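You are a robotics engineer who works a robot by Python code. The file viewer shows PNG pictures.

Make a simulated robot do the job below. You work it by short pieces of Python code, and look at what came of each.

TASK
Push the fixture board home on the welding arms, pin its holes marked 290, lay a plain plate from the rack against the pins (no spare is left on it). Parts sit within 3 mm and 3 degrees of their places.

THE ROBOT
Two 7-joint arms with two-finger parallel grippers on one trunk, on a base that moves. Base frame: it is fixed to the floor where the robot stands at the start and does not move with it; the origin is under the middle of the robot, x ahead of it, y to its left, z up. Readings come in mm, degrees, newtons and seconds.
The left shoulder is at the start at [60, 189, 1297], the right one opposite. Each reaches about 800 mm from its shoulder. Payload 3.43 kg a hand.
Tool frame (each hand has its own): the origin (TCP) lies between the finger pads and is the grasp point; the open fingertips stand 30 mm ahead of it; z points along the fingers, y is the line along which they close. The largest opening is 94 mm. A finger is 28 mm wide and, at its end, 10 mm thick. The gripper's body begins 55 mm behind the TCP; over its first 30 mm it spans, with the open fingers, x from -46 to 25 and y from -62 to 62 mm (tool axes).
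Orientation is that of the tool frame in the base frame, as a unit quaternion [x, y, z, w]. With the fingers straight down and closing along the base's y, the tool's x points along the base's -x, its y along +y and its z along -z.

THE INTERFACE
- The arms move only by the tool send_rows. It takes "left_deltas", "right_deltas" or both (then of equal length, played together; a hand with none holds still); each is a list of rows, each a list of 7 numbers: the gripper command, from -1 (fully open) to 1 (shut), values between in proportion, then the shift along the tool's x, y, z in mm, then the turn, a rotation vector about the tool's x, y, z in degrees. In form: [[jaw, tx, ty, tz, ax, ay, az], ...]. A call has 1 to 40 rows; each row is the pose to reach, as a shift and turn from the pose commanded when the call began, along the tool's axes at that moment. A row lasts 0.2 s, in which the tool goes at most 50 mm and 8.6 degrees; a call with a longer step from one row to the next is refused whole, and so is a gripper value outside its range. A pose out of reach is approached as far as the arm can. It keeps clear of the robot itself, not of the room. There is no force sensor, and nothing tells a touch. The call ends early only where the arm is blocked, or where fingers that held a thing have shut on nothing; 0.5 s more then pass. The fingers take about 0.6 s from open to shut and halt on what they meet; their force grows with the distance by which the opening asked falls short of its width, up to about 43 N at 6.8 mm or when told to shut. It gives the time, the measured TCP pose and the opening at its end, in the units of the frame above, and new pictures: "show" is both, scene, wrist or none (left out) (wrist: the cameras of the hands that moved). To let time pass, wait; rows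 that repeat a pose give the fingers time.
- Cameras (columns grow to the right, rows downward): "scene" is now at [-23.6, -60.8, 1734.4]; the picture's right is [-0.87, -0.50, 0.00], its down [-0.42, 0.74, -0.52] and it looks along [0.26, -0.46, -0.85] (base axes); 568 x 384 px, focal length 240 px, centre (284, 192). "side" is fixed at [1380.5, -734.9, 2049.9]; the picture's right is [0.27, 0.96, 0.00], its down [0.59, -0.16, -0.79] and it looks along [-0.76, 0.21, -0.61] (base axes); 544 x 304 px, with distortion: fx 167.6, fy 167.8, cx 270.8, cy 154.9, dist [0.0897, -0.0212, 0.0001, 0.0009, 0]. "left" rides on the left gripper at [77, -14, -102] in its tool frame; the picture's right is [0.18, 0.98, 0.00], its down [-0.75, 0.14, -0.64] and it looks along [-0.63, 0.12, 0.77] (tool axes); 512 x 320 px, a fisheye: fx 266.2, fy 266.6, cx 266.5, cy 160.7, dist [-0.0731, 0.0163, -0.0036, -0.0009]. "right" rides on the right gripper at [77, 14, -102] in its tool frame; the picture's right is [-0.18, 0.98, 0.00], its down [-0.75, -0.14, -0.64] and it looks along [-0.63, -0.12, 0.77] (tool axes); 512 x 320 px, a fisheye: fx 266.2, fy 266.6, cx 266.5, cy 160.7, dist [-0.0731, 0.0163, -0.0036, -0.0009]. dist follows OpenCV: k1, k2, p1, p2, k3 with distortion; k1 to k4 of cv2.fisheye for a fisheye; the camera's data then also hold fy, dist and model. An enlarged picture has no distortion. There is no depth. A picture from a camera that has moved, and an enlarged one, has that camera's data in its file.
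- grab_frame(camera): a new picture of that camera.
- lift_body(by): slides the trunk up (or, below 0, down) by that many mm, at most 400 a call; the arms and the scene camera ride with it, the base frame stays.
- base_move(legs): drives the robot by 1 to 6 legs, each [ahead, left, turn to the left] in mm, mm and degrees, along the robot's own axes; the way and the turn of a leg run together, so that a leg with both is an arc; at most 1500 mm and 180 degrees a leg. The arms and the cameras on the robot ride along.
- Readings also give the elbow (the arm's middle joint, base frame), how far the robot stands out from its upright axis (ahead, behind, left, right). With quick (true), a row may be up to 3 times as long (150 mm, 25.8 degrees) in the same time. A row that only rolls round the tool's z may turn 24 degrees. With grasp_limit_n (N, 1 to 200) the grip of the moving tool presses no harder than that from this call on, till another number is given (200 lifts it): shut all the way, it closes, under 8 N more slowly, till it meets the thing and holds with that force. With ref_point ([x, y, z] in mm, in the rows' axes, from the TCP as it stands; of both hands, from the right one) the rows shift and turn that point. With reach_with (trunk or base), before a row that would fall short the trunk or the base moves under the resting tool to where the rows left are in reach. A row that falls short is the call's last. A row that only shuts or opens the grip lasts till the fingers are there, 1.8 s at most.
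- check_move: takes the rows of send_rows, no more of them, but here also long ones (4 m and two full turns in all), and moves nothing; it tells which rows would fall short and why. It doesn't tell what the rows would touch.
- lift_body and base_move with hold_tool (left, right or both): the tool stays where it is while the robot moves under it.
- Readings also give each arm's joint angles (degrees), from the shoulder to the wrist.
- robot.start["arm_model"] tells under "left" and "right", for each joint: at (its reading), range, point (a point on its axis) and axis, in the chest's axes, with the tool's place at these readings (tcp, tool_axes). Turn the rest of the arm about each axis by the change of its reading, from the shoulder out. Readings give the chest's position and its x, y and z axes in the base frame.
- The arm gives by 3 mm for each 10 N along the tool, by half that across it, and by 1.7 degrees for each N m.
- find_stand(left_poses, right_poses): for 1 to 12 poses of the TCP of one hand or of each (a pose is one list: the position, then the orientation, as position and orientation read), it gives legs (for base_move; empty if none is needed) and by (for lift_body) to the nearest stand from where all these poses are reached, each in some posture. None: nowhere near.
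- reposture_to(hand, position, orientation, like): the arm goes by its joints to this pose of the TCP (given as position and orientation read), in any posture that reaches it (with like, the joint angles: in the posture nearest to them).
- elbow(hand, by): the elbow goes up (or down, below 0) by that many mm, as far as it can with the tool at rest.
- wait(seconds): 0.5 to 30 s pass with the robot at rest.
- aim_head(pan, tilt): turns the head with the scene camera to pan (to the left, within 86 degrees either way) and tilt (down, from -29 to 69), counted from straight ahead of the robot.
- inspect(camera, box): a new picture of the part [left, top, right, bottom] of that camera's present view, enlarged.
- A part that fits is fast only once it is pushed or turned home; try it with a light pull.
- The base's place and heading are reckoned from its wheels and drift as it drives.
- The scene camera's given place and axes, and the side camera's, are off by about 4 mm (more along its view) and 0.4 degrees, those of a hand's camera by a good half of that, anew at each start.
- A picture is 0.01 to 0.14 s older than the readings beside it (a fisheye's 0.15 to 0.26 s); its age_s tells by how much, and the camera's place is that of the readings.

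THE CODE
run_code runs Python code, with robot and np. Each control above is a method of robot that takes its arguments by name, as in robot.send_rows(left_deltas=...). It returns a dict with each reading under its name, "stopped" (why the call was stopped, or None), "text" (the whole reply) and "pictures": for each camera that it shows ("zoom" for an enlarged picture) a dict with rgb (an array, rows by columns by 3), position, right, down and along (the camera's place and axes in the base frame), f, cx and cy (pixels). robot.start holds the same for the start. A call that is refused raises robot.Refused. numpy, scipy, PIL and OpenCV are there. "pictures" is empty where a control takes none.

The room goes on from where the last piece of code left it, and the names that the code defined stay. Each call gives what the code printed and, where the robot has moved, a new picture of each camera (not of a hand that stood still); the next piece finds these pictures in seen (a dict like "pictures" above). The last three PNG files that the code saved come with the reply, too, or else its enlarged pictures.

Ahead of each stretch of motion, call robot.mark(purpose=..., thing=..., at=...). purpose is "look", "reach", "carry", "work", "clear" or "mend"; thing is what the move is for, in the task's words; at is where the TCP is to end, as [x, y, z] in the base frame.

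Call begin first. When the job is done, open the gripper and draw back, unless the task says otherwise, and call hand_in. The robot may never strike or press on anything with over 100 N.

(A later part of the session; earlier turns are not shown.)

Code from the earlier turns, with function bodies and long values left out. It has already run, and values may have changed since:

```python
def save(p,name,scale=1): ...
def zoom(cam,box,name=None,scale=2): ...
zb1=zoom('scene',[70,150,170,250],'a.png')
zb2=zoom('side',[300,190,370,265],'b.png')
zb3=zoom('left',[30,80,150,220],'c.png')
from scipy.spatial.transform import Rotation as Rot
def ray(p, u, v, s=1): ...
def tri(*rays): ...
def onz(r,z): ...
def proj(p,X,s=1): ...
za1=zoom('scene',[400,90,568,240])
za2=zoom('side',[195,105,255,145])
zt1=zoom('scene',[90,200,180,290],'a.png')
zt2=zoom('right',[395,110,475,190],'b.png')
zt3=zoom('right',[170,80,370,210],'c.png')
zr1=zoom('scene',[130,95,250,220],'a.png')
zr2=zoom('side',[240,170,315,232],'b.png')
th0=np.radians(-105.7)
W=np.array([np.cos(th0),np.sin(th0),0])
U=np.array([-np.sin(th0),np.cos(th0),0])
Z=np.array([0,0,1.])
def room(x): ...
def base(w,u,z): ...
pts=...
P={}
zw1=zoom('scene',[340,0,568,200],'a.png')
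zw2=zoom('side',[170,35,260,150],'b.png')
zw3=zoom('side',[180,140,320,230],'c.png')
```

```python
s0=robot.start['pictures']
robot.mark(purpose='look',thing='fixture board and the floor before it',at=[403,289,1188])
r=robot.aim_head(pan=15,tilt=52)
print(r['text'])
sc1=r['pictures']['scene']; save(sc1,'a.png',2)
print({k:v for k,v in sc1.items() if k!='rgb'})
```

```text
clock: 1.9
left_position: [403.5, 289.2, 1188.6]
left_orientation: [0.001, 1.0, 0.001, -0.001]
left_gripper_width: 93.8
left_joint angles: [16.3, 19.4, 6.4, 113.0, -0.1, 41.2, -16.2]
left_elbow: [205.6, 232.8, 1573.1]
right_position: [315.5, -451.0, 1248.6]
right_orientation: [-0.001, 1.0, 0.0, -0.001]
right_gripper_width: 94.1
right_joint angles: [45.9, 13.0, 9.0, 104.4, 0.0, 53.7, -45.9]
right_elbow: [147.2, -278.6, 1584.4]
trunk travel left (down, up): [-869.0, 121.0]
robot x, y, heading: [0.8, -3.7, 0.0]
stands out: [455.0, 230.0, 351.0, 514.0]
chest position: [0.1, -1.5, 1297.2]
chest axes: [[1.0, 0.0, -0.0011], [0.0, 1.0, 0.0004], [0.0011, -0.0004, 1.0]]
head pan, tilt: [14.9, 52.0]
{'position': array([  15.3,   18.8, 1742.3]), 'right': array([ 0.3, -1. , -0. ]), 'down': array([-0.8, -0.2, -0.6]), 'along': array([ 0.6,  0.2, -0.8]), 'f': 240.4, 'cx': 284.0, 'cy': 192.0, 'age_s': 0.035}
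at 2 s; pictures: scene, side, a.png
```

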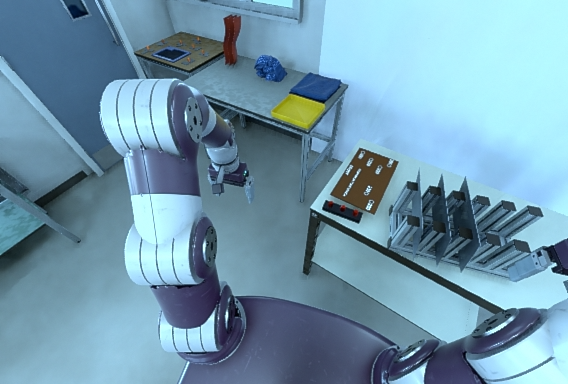

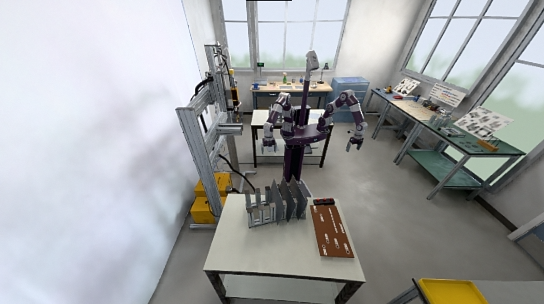

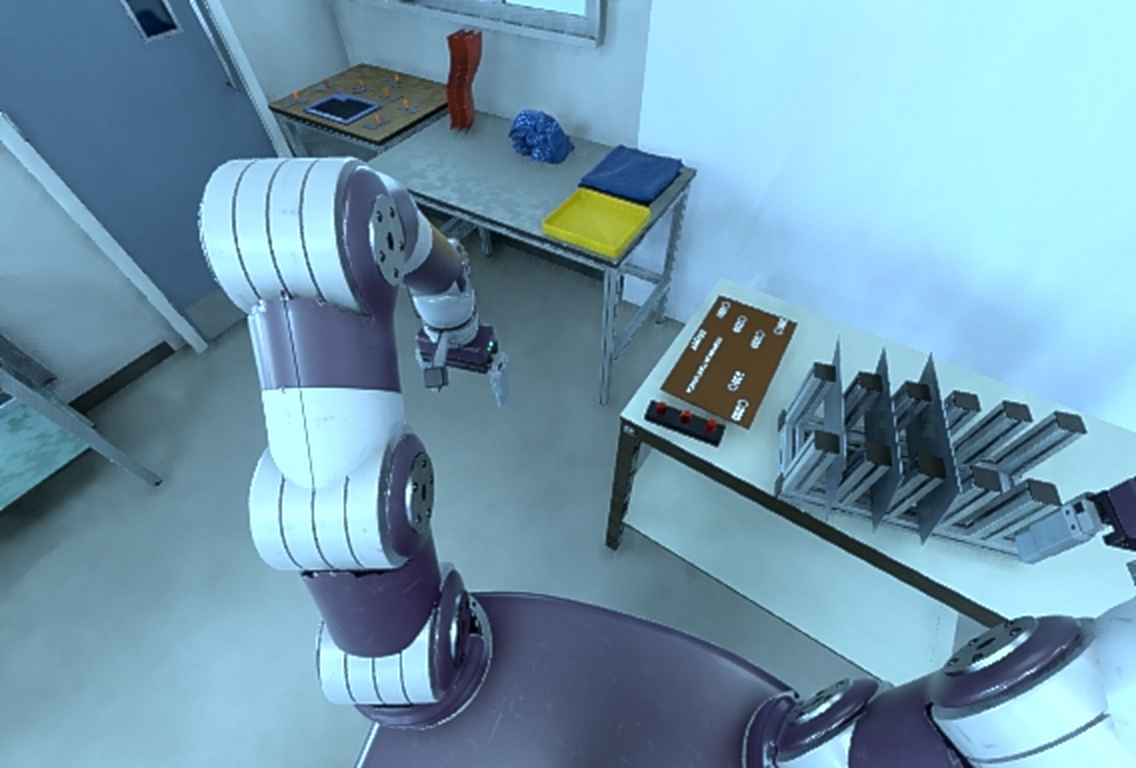

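```python
for n,uv in {'side table leg':(604,403),'table leg':(612,548),'green leg':(157,484),'far leg':(488,255)}.items():
    x=onz(ray(sc1,*uv,2),0);print(n,x,room(x))
sd=s0['side']
for n,uv in {'tbl2 leg a':(256,168),'tbl2 leg b':(320,167),'green leg':(397,164),'green leg2':(428,199)}.items():
    x=onz(ray(sd,*uv),0);print(n,x,room(x))
for n,uv,z in [('foot end',(583,236),0),('base corner',(895,268),250),('base side',(965,390),250),('base corner',(895,268),150),('base side',(965,390),150),('t corner',(388,369),848)]:
    x=onz(ray(zw3,*uv,2),z);print(n,x,room(x))
for n,uv,z in [('cable',(385,308),0),('cable',(385,308),300),('cable2',(338,270),200),('foot',(418,352),0),('yellow',(398,266),350)]:
    x=onz(ray(s0['scene'],*uv),z);print(n,x,room(x))
zc1=zoom('scene',[300,135,420,230],'a.png')
zc2=zoom('scene',[380,160,550,280],'b.png')
zc3=zoom('side',[300,200,360,262],'c.png')
```

```text
side table leg [1265.2  189.1    0. ] [-524.4 1166.8    0. ]
table leg [639.2  22.7   0. ] [-194.8  609.2    0. ]
green leg [ 425.  1814.5    0. ] [-1861.8   -81.9     0. ]
far leg [2126.9 1066.6   -0. ] [-1602.4  1758.9    -0. ]
tbl2 leg a [-879.3 -387.3    0. ] [ 610.8 -741.7    0. ]
tbl2 leg b [-597.   741.7    0. ] [-552.4 -775.4    0. ]
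green leg [-317.9 2092.8    0. ] [-1928.7  -872.4     0. ]
green leg2 [ 409.4 1862.4    0. ] [-1903.7  -109.8     0. ]
foot end [-722.9 -412.4    0. ] [ 592.6 -584.3    0. ]
base corner [-191.7  172.8  250. ] [-114.5 -231.3  250. ]
base side [144.4 170.5 250. ] [-203.2   92.9  250. ]
base corner [-279.   223.2  150. ] [-139.4 -329.   150. ]
base side [ 75.7 220.8 150. ] [-233.1   13.1  150. ]
t corner [ 322.6 -841.3  848. ] [722.6 538.2 848. ]
cable [-508.  -544.9    0. ] [ 662.1 -341.6    0. ]
cable [-424.2 -461.2  300. ] [ 558.8 -283.6  300. ]
cable2 [-131.4 -552.8  200. ] [567.7  23.1 200. ]
foot [-753.6 -409.8    0. ] [ 598.5 -614.6    0. ]
yellow [-408.  -695.4  350. ] [ 779.8 -204.6  350. ]
at 2 s; pictures: a.png, b.png, c.png
```

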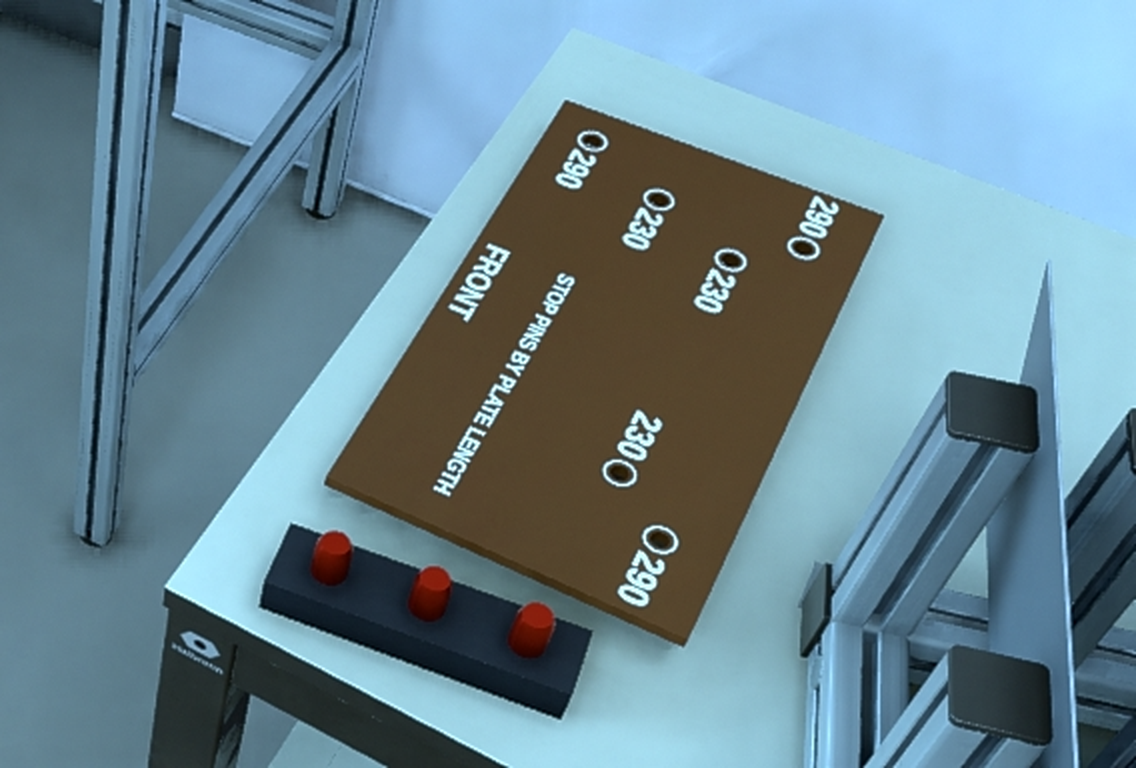

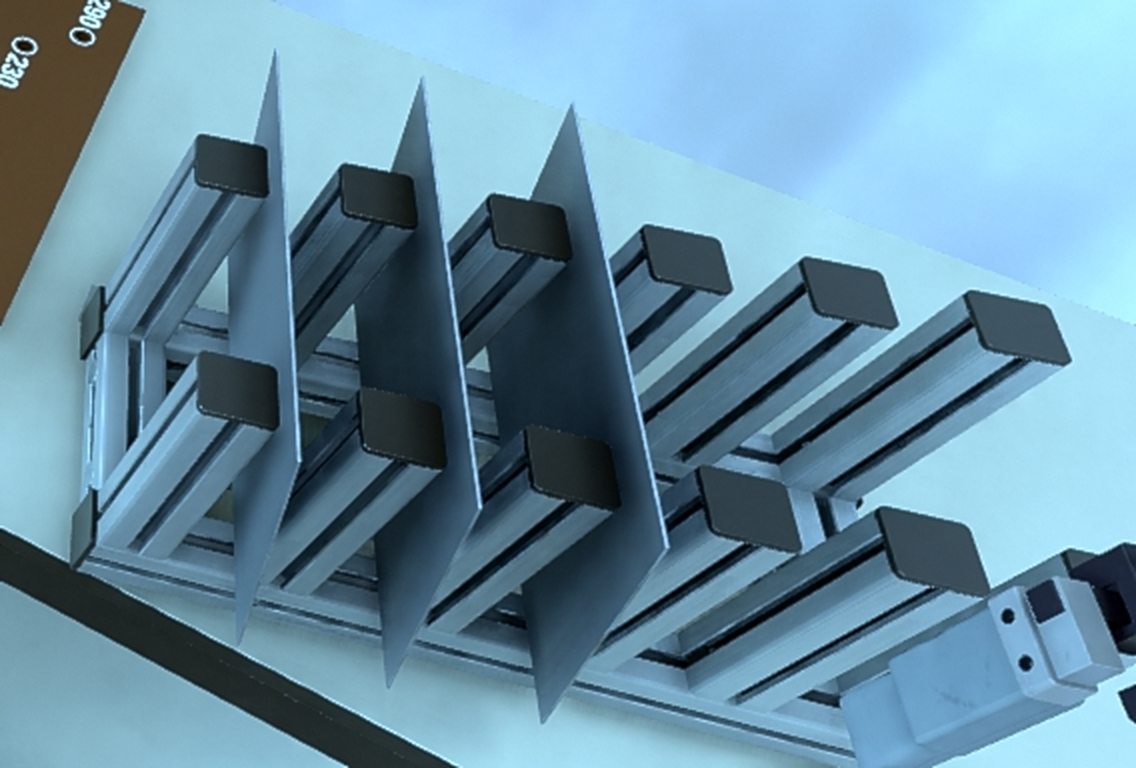

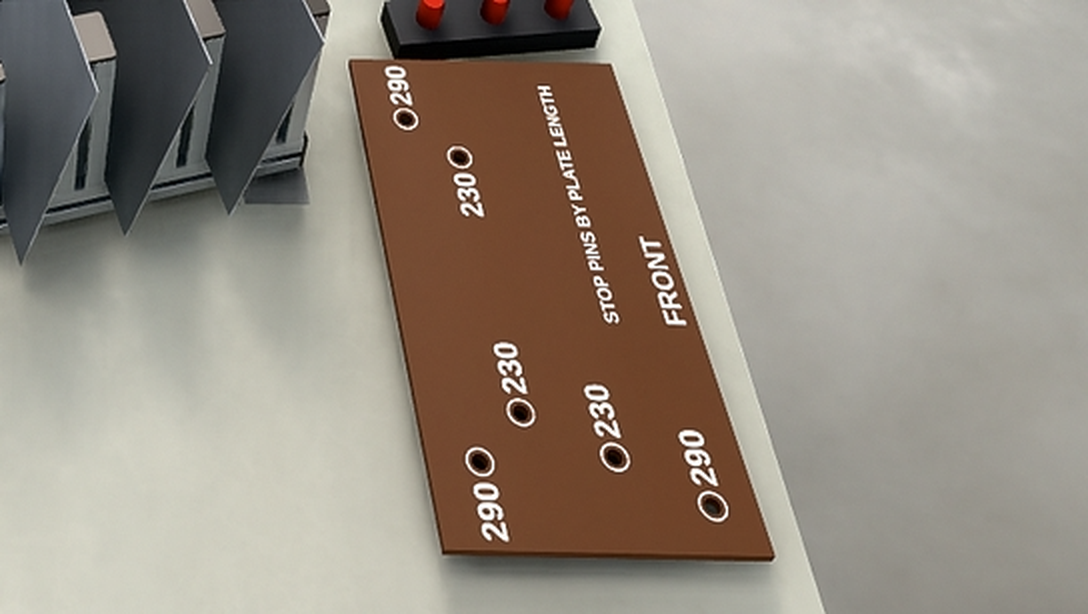

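```python
from scipy.optimize import least_squares
for n,l in {'scene':[zb1,za1,zt1,zr1,zw1,zc1,zc2,sc1],'side':[zb2,za2,zr2,zw2,zw3,zc3],'left':[zb3],'right':[zt2,zt3]}.items():
    for p in l: p['cam']=n
def zoom(cam,box,name=None,scale=2):
    z=robot.inspect(camera=cam,box=[int(round(b)) for b in box])['pictures']['zoom']; z['cam']=cam
    if name: save(z,name,scale)
    return z
def grab(cam,name=None,scale=2):
    z=robot.grab_frame(camera=cam)['pictures'][cam]; z['cam']=cam
    if name: save(z,name,scale)
    return z
CAL={c:np.zeros(6) for c in ('scene','side','left','right')}
def cal(p,C=None):
    c=(C or CAL)[p['cam']]
    R=np.array([p['right'],p['down'],p['along']]).T
    u_,s_,vt=np.linalg.svd(R);R=u_@vt
    R2=R@Rot.from_rotvec(np.radians(c[:3])).as_matrix()
    q=dict(p);q['right'],q['down'],q['along']=R2.T;q['position']=np.array(p['position'])+R@c[3:]
    return q
OBS={
'b_backR':[(zb1,(878,463)),(zb2,(344,133)),(zb3,(362,395)),(zc1,(687,640)),(zc3,(351,60))],
'b_backL':[(zb1,(582,68)),(zb2,(421,540)),(zb3,(463,837)),(zc1,(884,215)),(zc3,(444,551))],
'b_frontL':[(zb1,(225,266)),(zb2,(694,543)),(zc1,(566,100)),(zc3,(775,556))],
'b_frontR':[(zt1,(345,371)),(zt2,(586,598)),(zb2,(559,137)),(zc1,(325,479)),(zc3,(610,64))],
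'b_hR':[(zb1,(763,431)),(zb2,(390,181)),(zb3,(465,511)),(zc1,(660,540)),(zc3,(405.5,119))],
'b_hL':[(zb1,(562,151)),(zb2,(451,464)),(zb3,(515,806)),(zc1,(803.5,247.5)),(zc3,(480,461.5))],
'b_hS':[(zb1,(295,266)),(zb2,(644,501)),(zc1,(592,141.5)),(zc3,(713,506))],
'b_2R':[(zb1,(674,431)),(zb2,(434,212)),(zb3,(552,580)),(zc1,(619.5,472.5)),(zc3,(460,157))],
'b_2L':[(zb1,(527,217)),(zb2,(485,423)),(zc1,(730.5,260.5)),(zc3,(521,412.5))],
'b_2S':[(zb1,(412,243)),(zb2,(563,461)),(zc1,(659,200)),(zc3,(614.5,457.5))],
't_corner':[(zt1,(363,628)),(zt2,(865,321)),(zb2,(574,77)),(zc1,(165,588))],
'p_1':[(zt1,(659,219)),(zt2,(302,496)),(zb2,(411,82)),(zb3,(505,407)),(zc1,(536,616))],
'p_2':[(zt1,(549,306)),(zt2,(482,495)),(zb2,(465,78)),(zb3,(648,444)),(zc1,(433,579))],
'p_3':[(zt1,(433,399)),(zt2,(662,494)),(zb2,(519,74)),(zb3,(784,480)),(zc1,(333,544))],
't_c1':[(zt1,(790,246)),(zt2,(153,349)),(zb3,(499,292)),(zc1,(562,717))],
'k_c1':[(zt1,(766,225)),(zt2,(190,390)),(zb3,(455,317)),(zc1,(571,697))],
't_c2':[(zt1,(462,520)),(zt2,(686,346)),(zb3,(899,408)),(zc1,(260,606))],
'k_c2':[(zt1,(430,505)),(zt2,(743,389)),(zb3,(877,434)),(zc1,(262,583))],
'q_3n':[(zr1,(767,345)),(zr2,(511,80)),(zt3,(599,608)),(zc2,(667,548))],
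'q_3f':[(zr1,(422,170)),(zr2,(620,380)),(zc2,(573,102))],
'q_2n':[(zr1,(679,440)),(zr2,(606,59)),(zt3,(878,568)),(zc2,(480,506))],
'q_2f':[(zr1,(329,249)),(zr2,(731,354)),(zc2,(423,76))],
'q_1n':[(zr1,(579,537)),(zr2,(700,43)),(zc2,(299,462))],
'q_1f':[(zr1,(224,331)),(zr2,(841,334)),(zc2,(275,48))],
'r_3n':[(zt3,(458,320)),(zc2,(542,724))],
'r_2n':[(zr1,(804,568)),(zt3,(649,286)),(zc2,(388,688))],
'r_1n':[(zr1,(727,654)),(zt3,(847,262)),(zc2,(238,648))],
's_f1':[(zr1,(745,55)),(zr2,(271,400)),(zc2,(1017,327))],
's_f3':[(zr1,(591,189)),(zr2,(496,353)),(zc2,(686,260))],
's_n3':[(zr1,(776,280)),(zr2,(444,183)),(zt3,(417,693)),(zc2,(748,509))],
's_n1':[(zr2,(239,221))],
'l_1':[(za1,(661,375)),(za2,(731,256))],
'l_2':[(za1,(814,461)),(za2,(748,208))],
'g_1':[(za1,(823,343)),(za2,(729,152))],
}
del OBS['s_n1']
def bundle(OBS,cams=('scene','side','left','right')):
    keys=list(OBS);groups=sorted({k[0] for k in keys})
    X0={k:tri(*[ray(cal(p),*uv,2) for p,uv in OBS[k]])[0] for k in keys}
    x0=np.concatenate([CAL[c] for c in cams]+[X0[k][:2] for k in keys]+[[np.mean([X0[k][2] for k in keys if k[0]==g]) for g in groups]])
    def unpack(x):
        C=dict(CAL);C.update({c:x[6*i:6*i+6] for i,c in enumerate(cams)});o=6*len(cams)
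        zz=dict(zip(groups,x[o+2*len(keys):]))
        return C,{k:np.r_[x[o+2*i:o+2*i+2],zz[k[0]]] for i,k in enumerate(keys)}
    def f(x):
        C,X=unpack(x);res=[];cache={}
        for k in keys:
            for p,uv in OBS[k]:
                if id(p) not in cache: cache[id(p)]=cal(p,C)
                res+=list((proj(cache[id(p)],X[k],2)-uv)/2.0)
        for c in cams:
            s=1 if c in('scene','side') else .55
            res+=list(C[c]/(s*np.array([.3,.3,.3,3,3,4])))
        return np.array(res)
    sol=least_squares(f,x0)
    C,X=unpack(sol.x)
    print('rms px',2*np.sqrt(np.mean(sol.fun[:-6*len(cams)]**2)))
    return C,X
C,X=bundle(OBS)
np.set_printoptions(precision=2)
print(C)
for k in X: print(k,X[k],room(X[k]))
```

```text
rms px 1.0068472328885232
{'scene': array([ 0.26, -0.85,  0.18,  0.49, -0.29, -0.4 ]), 'side': array([-0.23,  0.2 , -0.08,  0.62,  0.27,  0.18]), 'left': array([-0.03,  0.13,  0.07, -1.45,  0.71,  1.05]), 'right': array([ 0.17, -0.05, -0.12, -0.48, -0.72, -0.75])}
b_backR [ 652.02 -194.73  874.16] [ 11.03 680.39 874.16]
b_backL [1007.13 -301.39  874.16] [  17.62 1051.11  874.16]
b_frontL [1066.2  -100.76  874.16] [-191.52 1053.69  874.16]
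b_frontR [712.77   4.88 874.16] [-197.58  684.86  874.16]
b_hR [ 715.5  -178.1   874.16] [-22.16 737.   874.16]
b_hL [ 964.07 -252.3   874.16] [-17.99 996.38 874.16]
b_hS [1029.72 -120.22  874.16] [-162.9  1023.83  874.16]
b_2R [ 756.82 -154.03  874.16] [-56.52 770.26 874.16]
b_2L [ 942.33 -209.22  874.16] [-53.58 963.79 874.16]
b_2S [ 985.48 -164.39  874.16] [-108.41  993.19  874.16]
t_corner [636.21  79.05 844.95] [-248.26  591.08  844.95]
p_1 [ 632.3  -114.12  894.83] [-61.24 639.59 894.83]
p_2 [642.04 -60.19 894.83] [-115.79  634.37  894.83]
p_3 [651.8   -6.11 894.83] [-170.5   629.14  894.83]
t_c1 [ 606.26 -139.69  844.95] [-29.57 621.44 844.95]
k_c1 [ 605.8  -139.77  869.6 ] [-29.37 621.02 869.6 ]
t_c2 [636.07  26.75 844.95] [-197.87  605.1   844.95]
k_c2 [635.73  27.11 869.6 ] [-198.12  604.68  869.6 ]
q_3n [ 470.29 -450.12 1077.46] [ 306.06  574.54 1077.46]
q_3f [ 757.59 -458.81 1077.46] [ 236.69  853.48 1077.46]
q_2n [ 470.21 -370.32 1077.46] [ 229.27  552.87 1077.46]
q_2f [ 757.83 -379.22 1077.46] [ 160.    832.18 1077.46]
q_1n [ 474.12 -290.66 1077.46] [ 151.52  535.08 1077.46]
q_1f [ 761.64 -299.3  1077.46] [  82.04  814.21 1077.46]
r_3n [ 468.52 -496.39  884.33] [351.08 585.36 884.33]
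r_2n [ 468.09 -416.71  884.33] [274.49 563.38 884.33]
r_1n [ 471.8  -337.21  884.33] [196.96 545.44 884.33]
s_f1 [ 683.83 -683.93 1040.06] [ 473.37  843.39 1040.06]
s_f3 [ 688.45 -524.5  1040.06] [ 318.64  804.7  1040.06]
s_n3 [ 528.86 -519.58 1040.06] [ 357.09  649.73 1040.06]
l_1 [-245.59 -636.57 1246.55] [ 679.28  -64.18 1246.55]
l_2 [-315.43 -616.46 1246.55] [ 678.82 -136.85 1246.55]
g_1 [-280.02 -625.92 1303.05] [ 678.34 -100.2  1303.05]
at 2 s; pictures: none, as the robot has not moved
```

```python
CAL.update(C); X0w=dict(X)
g1=zoom('scene',[195,140,275,210],'a.png')
g2=zoom('side',[340,122,372,156],'b.png')
g3=zoom('scene',[495,225,568,295],'c.png')
for n,p,uv in [('frontR bot',zt1,(357,378)),('frontR bot',zt2,(573,583))]:
    o,d=ray(cal(p),*uv,2); x,e=tri((o,d),(X['b_frontR'],Z)); print(n,x,e)
for n,p,uv in [('backR bot',zb3,(375,387)),('backR bot',zc1,(683,647))]:
    o,d=ray(cal(p),*uv,2); x,e=tri((o,d),(X['b_backR'],Z)); print(n,x,e)
x=onz(ray(cal(zc1),573,29,2),845);print('far table corner',x,room(x))
pts={'arm1 front top outer(+x)':((497,452),(789,353)),
'arm1 front top inner':((566,494),(783,340)),
'arm1 front bot outer':((430,528),(794,464)),
'arm2 front top inner':((677,561),(805,290)),
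'arm2 front top outer':((748,606),(808,277)),
'arm2 front bot inner':((583,630),(811,396)),
'arm1 back top outer':((698,214),(398,352)),
'arm2 back top outer':((932,326),(446,277))}
for k,v in pts.items():
    x,e=tri(*[ray(cal(p),*uv,2) for p,uv in zip((za1,za2),v)]);print(k,room(x),e)
```

```text
frontR bot [712.77   4.93 866.16] [0.05 0.05]
frontR bot [712.58   5.09 866.53] [0.28 0.28]
backR bot [ 652.23 -194.59  867.72] [0.25 0.25]
backR bot [ 652.05 -194.64  868.12] [0.09 0.09]
far table corner [1178.24 -104.19  845.  ] [-218.53 1162.48  845.  ]
arm1 front top outer(+x) [ 640.54  -32.68 1188.72] [1.27 1.27]
arm1 front top inner [ 651.64  -71.82 1177.66] [0.82 0.82]
arm1 front bot outer [ 647.94  -34.58 1102.07] [0.96 0.96]
arm2 front top inner [ 643.14 -128.64 1186.4 ] [0.96 0.96]
arm2 front top outer [ 647.75 -165.44 1179.  ] [0.62 0.62]
arm2 front bot inner [ 648.06 -129.07 1101.55] [0.09 0.09]
arm1 back top outer [ 905.3   -34.83 1184.55] [3.91 3.91]
arm2 back top outer [ 908.92 -165.47 1178.67] [1.35 1.35]
at 2 s; pictures: a.png, b.png, c.png
```

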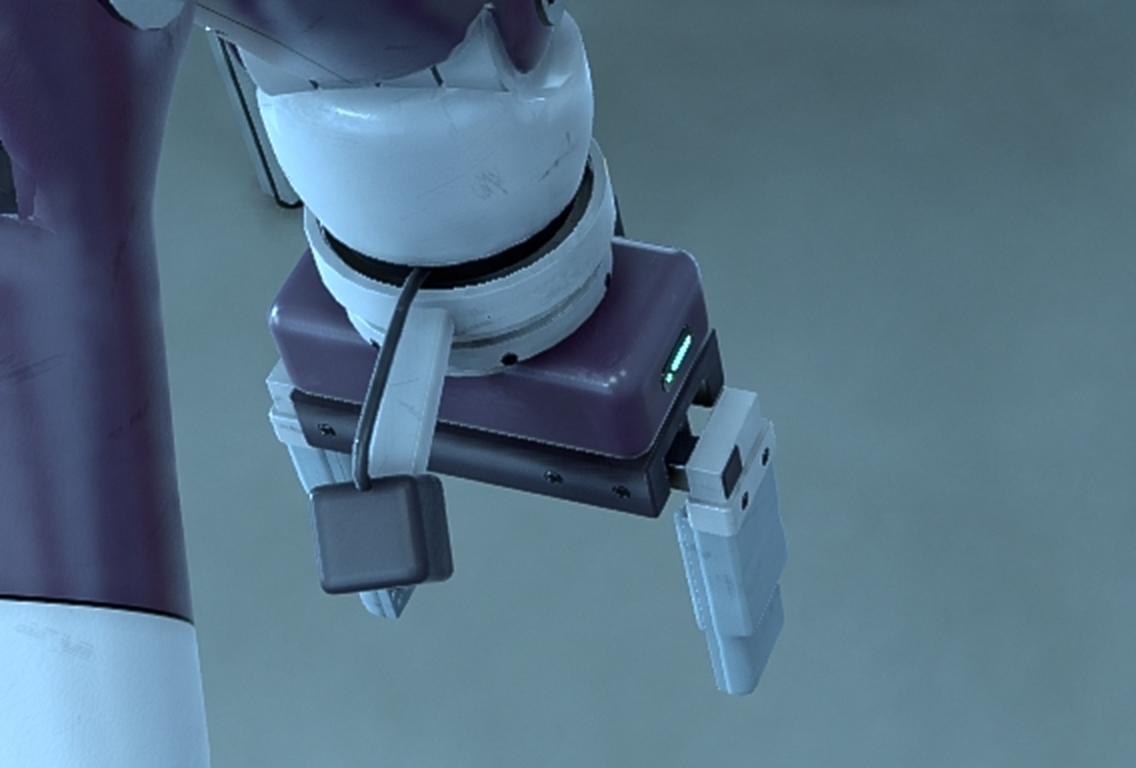

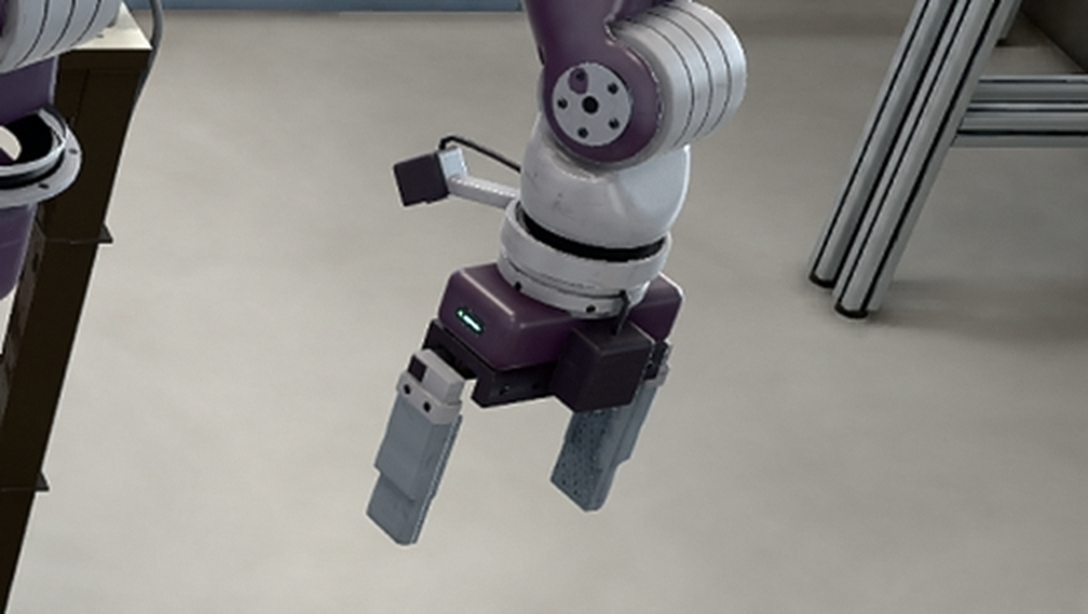

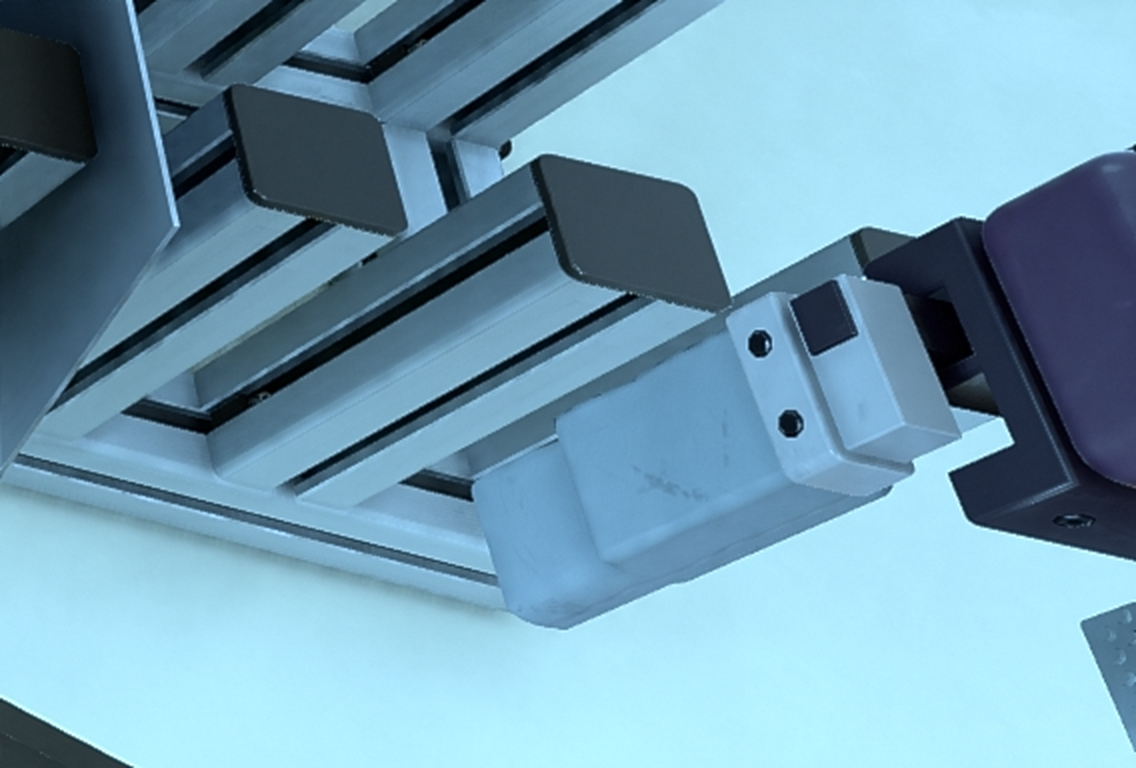

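```python
np.set_printoptions(precision=1)
def onplane(r,n,c):
    o,d=r; return o+d*(c-o@n)/(d@n)
for n,uv in {'beam top front L':(430,262),'beam bottom L':(378,403),'beam top front mid':(900,490),'upper beam bottom':(640,10),'upper beam bottom2':(1135,165),'tab bl':(826,167),'tab br':(884,187),'tab tr':(955,86)}.items():
    print(n,room(onplane(ray(cal(zw1),*uv,2),W,907)))
print('tab',[(room(x),e) for x,e in [tri(ray(cal(zw1),826,167,2),ray(cal(za2),269,148,2))]])
print('col',[(room(x),e) for x,e in [tri(ray(cal(zw1),980,384,2),ray(cal(zw2),532,366,2))]])
for n,uv in {'col bottom back':(472,100),'col bottom mid':(508,104),'col bottom front':(571,104),'bracket front bot':(672,88),'dark plate bottom':(690,130),'clamp':(705,90),'hose':(775,0)}.items():
    print(n,room(onplane(ray(cal(za2),*uv,2),U,-60)),room(onplane(ray(cal(za2),*uv,2),U,-100)))
AM=robot.start['arm_model']
def fk(hand,q):
    m=AM[hand];R=np.eye(3);t=np.zeros(3);pts=[]
    for i in range(7):
        p=np.array(m['point'][i]);a=np.array(m['axis'][i]);a=a/np.linalg.norm(a)
        pts.append(R@p+t)
        Ri=Rot.from_rotvec(a*np.radians(q[i]-m['at'][i])).as_matrix()
        t=R@(p-Ri@p)+t;R=R@Ri
    return R@np.array(m['tcp'])+t, R@np.array(m['tool_axes']).T, np.array(pts)
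def ik(hand,p,R,q0,wreg=0.02):
    rg=np.array(AM[hand]['range']);q0=np.clip(np.array(q0,float),rg[:,0]+1.01,rg[:,1]-1.01)
    def f(q):
        pp,RR,_=fk(hand,q)
        return np.r_[pp-p,300*Rot.from_matrix(RR.T@R).as_rotvec(),wreg*(q-q0)]
    s=least_squares(f,q0,bounds=(rg[:,0]+1,rg[:,1]-1))
    return s.x,np.linalg.norm(s.fun[:6])
def Rz(a): return Rot.from_euler('z',a,degrees=True).as_matrix()
def axes(z,x):
    z=np.array(z,float);z/=np.linalg.norm(z);x=np.array(x,float);x-=z*(x@z);x/=np.linalg.norm(x)
    return np.array([x,np.cross(z,x),z]).T
qL=robot.start['left_joint angles'];qR=robot.start['right_joint angles']
# chest-frame trials for a level hand
for camdir in (1,-1):
  for p in [(580,230,-330),(580,230,-200),(480,230,-200),(480,230,-330),(620,189,-100),(450,189,-100),(650,100,-200)]:
    q,e=ik('left',np.array(p),axes([1,0,0],[0,camdir,0]),[0,20,6,113,0,-49,-90*camdir]);print(camdir,p,q,round(e,1))
```

```text
beam top front L [ 907.   349.8 1227.3]
beam bottom L [ 907.   352.4 1066.6]
beam top front mid [ 907.   -74.1 1223.2]
upper beam bottom [ 907.   264.1 1447.4]
upper beam bottom2 [ 907.   -38.3 1448.1]
tab bl [ 907.   102.1 1398.4]
tab br [ 907.    64.5 1398.7]
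tab tr [ 907.    65.9 1458.1]
tab [(array([ 906. ,  102. , 1398.6]), array([0.1, 0.1]))]
col [(array([ 871.9,  -67. , 1379.6]), array([45.5, 45.5]))]
col bottom back [ 832.3  -60.  1358.2] [ 844.9 -100.  1340.8]
col bottom mid [ 809.5  -60.  1355.5] [ 821.5 -100.  1338.1]
col bottom front [ 768.8  -60.  1355.7] [ 779.8 -100.  1338.2]
bracket front bot [ 702.   -60.  1366.9] [ 711.3 -100.  1349.7]
dark plate bottom [ 694.1  -60.  1338.1] [ 703.2 -100.  1320.2]
clamp [ 680.9  -60.  1365.6] [ 689.7 -100.  1348.4]
hose [ 629.4  -60.  1425.5] [ 636.9 -100.  1409.8]
1 (580, 230, -330) [  7.3  84.5  20.2  79.3  -7.4 -93.9 -90.5] 0.0
1 (580, 230, -200) [  7.3  57.4  25.4  99.6  -7.3 -92.3 -90.3] 0.0
1 (480, 230, -200) [  10.6   50.2   40.4  109.5  -11.3 -109.7  -93.9] 0.0
1 (480, 230, -330) [  10.7   79.8   33.5   88.5  -11.5 -111.4  -94.3] 0.0
1 (620, 189, -100) [ -0.1  43.8  18.7 105.6   0.1 -78.1 -90. ] 0.0
1 (450, 189, -100) [  -0.1   26.2   42.2  128.2    0.1 -106.5  -90. ] 0.0
1 (650, 100, -200) [-13.   65.6  15.2  87.3  13.3 -78.4 -92.7] 0.0
-1 (580, 230, -330) [  7.4  84.5  20.2  79.3  -7.4 -93.9  89.5] 0.0
-1 (580, 230, -200) [  7.3  57.4  25.4  99.6  -7.3 -92.3  89.7] 0.0
-1 (480, 230, -200) [  10.7   50.2   40.4  109.5  -11.3 -109.7   86.1] 0.0
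-1 (480, 230, -330) [  10.7   79.8   33.5   88.5  -11.5 -111.4   85.7] 0.0
-1 (620, 189, -100) [ -0.   43.9  18.7 105.6   0.  -78.1  90. ] 0.0
-1 (450, 189, -100) [  -0.1   26.2   42.3  128.1    0.1 -106.6   90. ] 0.0
-1 (650, 100, -200) [-13.   65.6  15.2  87.3  13.3 -78.4  87.3] 0.0
at 2 s; pictures: none, as the robot has not moved
```

```python
def leg_to(st,x,y,h):
    x0,y0,h0=st['robot x, y, heading']
    d=(Rz(-h0)@np.array([x-x0,y-y0,0]))[:2];a=np.radians((h-h0+180)%360-180)
    if abs(a)>1e-4:
        V=np.array([[np.sin(a),-(1-np.cos(a))],[1-np.cos(a),np.sin(a)]])/a
        d=np.linalg.solve(V,d)
    return [float(d[0]),float(d[1]),float(np.degrees(a))]
ST=r
t=base(-770,680,0);leg=leg_to(ST,t[0],t[1],-106.7);print(t,leg)
robot.mark(purpose='reach',thing='fixture board',at=list(base(-185,869,870)))
ST=robot.base_move(legs=[leg]);print(ST['text'])
if not ST['stopped'] and np.linalg.norm(np.array(ST['robot x, y, heading'][:2])-t[:2])<60:
    ST=robot.lift_body(by=-170);print(ST['text'])
```

```text
[863.  557.3   0. ] [74.97916501976005, 1191.4422748590573, -106.7]
clock: 8.1
left_position: [1041.5, 87.7, 1189.0]
left_orientation: [0.791, 0.612, 0.001, 0.001]
left_gripper_width: 93.8
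left_joint angles: [16.3, 19.4, 6.4, 113.0, -0.1, 41.2, -16.2]
left_elbow: [1038.0, 292.4, 1576.9]
right_position: [348.5, 359.1, 1249.1]
right_orientation: [0.791, 0.612, 0.0, 0.0]
right_gripper_width: 94.1
right_joint angles: [46.0, 13.0, 9.0, 104.4, 0.0, 53.7, -45.9]
right_elbow: [555.1, 476.3, 1581.7]
trunk travel left (down, up): [-869.0, 121.0]
robot x, y, heading: [865.3, 550.9, -104.2]
stands out: [455.0, 232.0, 350.0, 515.0]
chest position: [862.9, 548.8, 1296.8]
chest axes: [[-0.2503, -0.9682, -0.0009], [0.9682, -0.2503, 0.0009], [-0.0012, -0.0007, 1.0]]
head pan, tilt: [14.9, 52.0]
cut short: leg 1
clock: 10.7
left_position: [1043.4, 87.2, 1019.0]
left_orientation: [0.791, 0.612, 0.001, 0.001]
left_gripper_width: 93.8
left_joint angles: [16.3, 19.5, 6.2, 113.1, -0.1, 41.3, -16.2]
left_elbow: [1034.9, 290.7, 1406.8]
right_position: [348.3, 358.9, 1077.6]
right_orientation: [0.791, 0.612, 0.0, -0.001]
right_gripper_width: 94.1
right_joint angles: [45.9, 12.8, 9.3, 104.2, 0.0, 53.7, -45.9]
right_elbow: [557.5, 477.7, 1414.7]
trunk travel left (down, up): [-699.0, 291.0]
robot x, y, heading: [865.3, 550.9, -104.2]
stands out: [455.0, 232.0, 351.0, 514.0]
chest position: [864.4, 548.0, 1127.9]
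chest axes: [[-0.2502, -0.9682, -0.0011], [0.9682, -0.2502, 0.0004], [-0.0007, -0.001, 1.0]]
head pan, tilt: [14.9, 52.0]
at 11 s; pictures: scene, right, left, side
```

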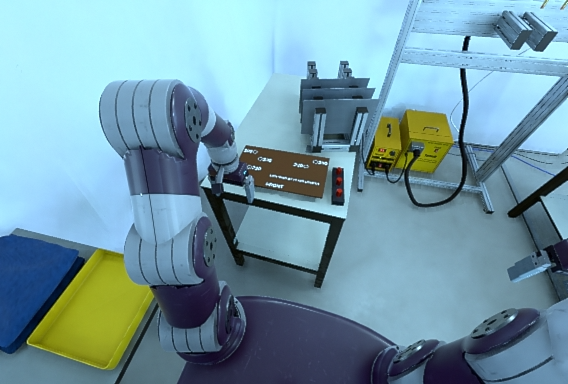

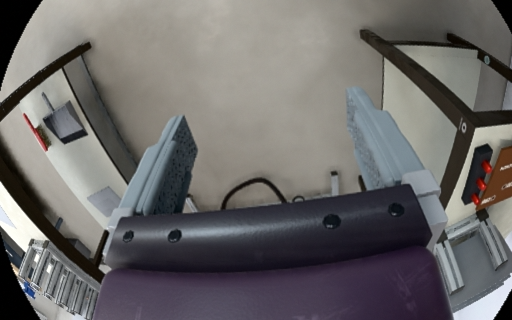

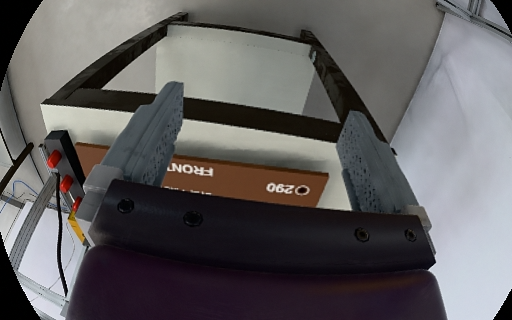

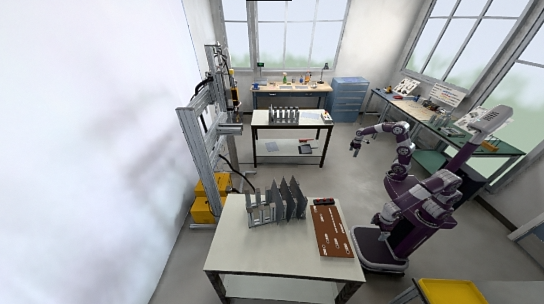

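```python
d1=zoom('scene',[235,135,355,215],'a.png')
d2=zoom('left',[35,95,125,225],'b.png')
d3=zoom('right',[455,115,512,215],'c.png')
d4=zoom('left',[165,110,400,215])
d5=zoom('side',[340,200,450,300])
print(ST['stopped'])
```

```text
None
at 11 s; pictures: a.png, b.png, c.png
```

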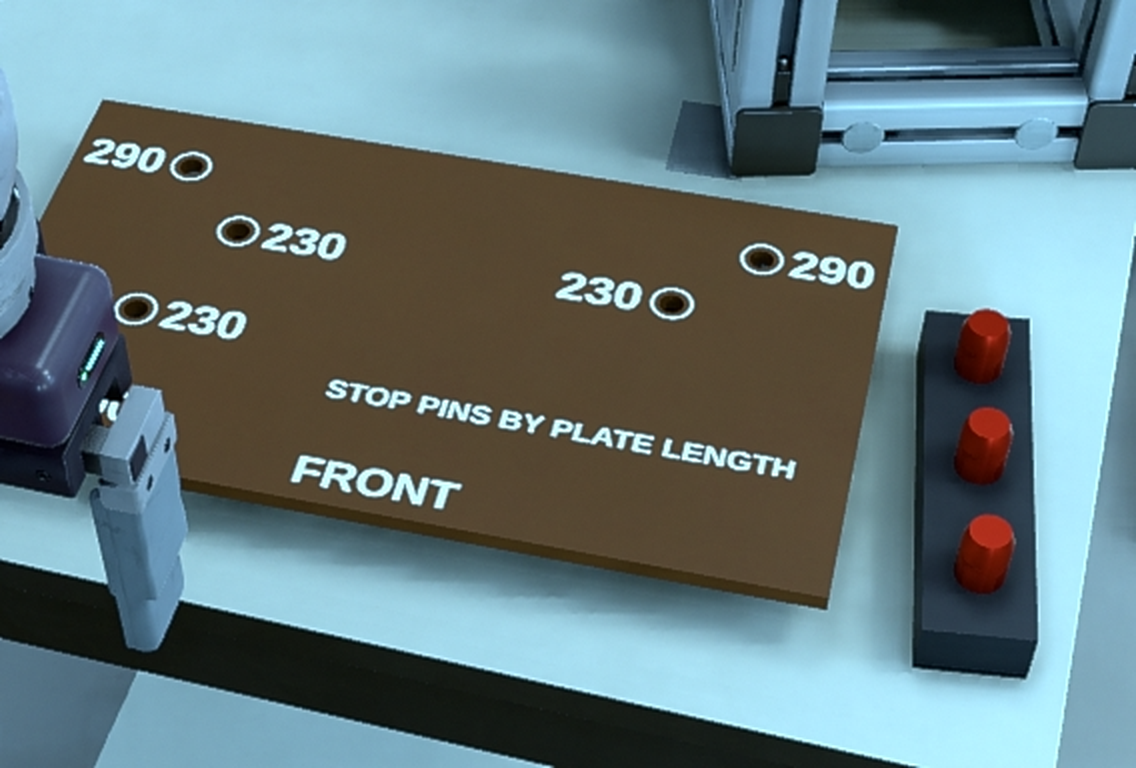

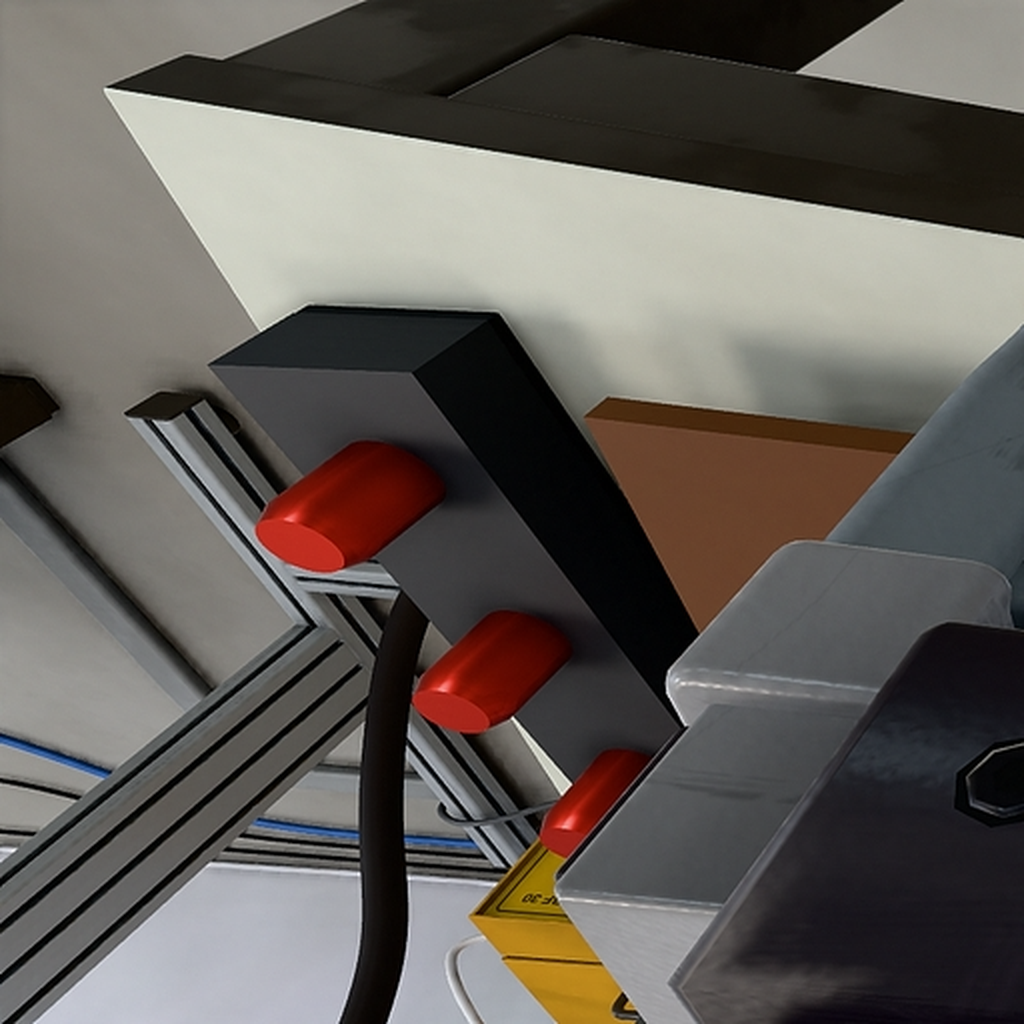

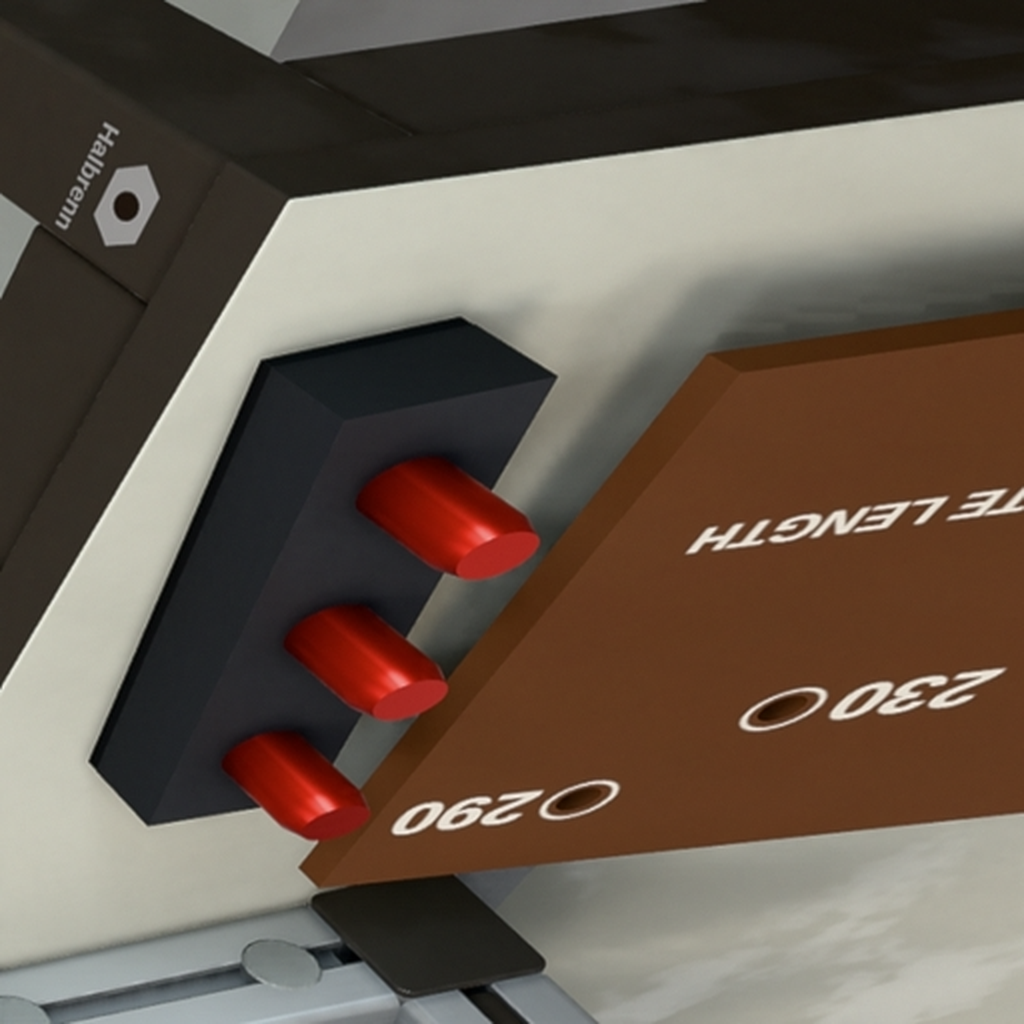

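```python
save(d4,'a.png',2);save(d5,'b.png',2)
d6=zoom('scene',[473,0,568,64],'c.png')
```

```text
at 11 s; pictures: a.png, b.png, c.png
```

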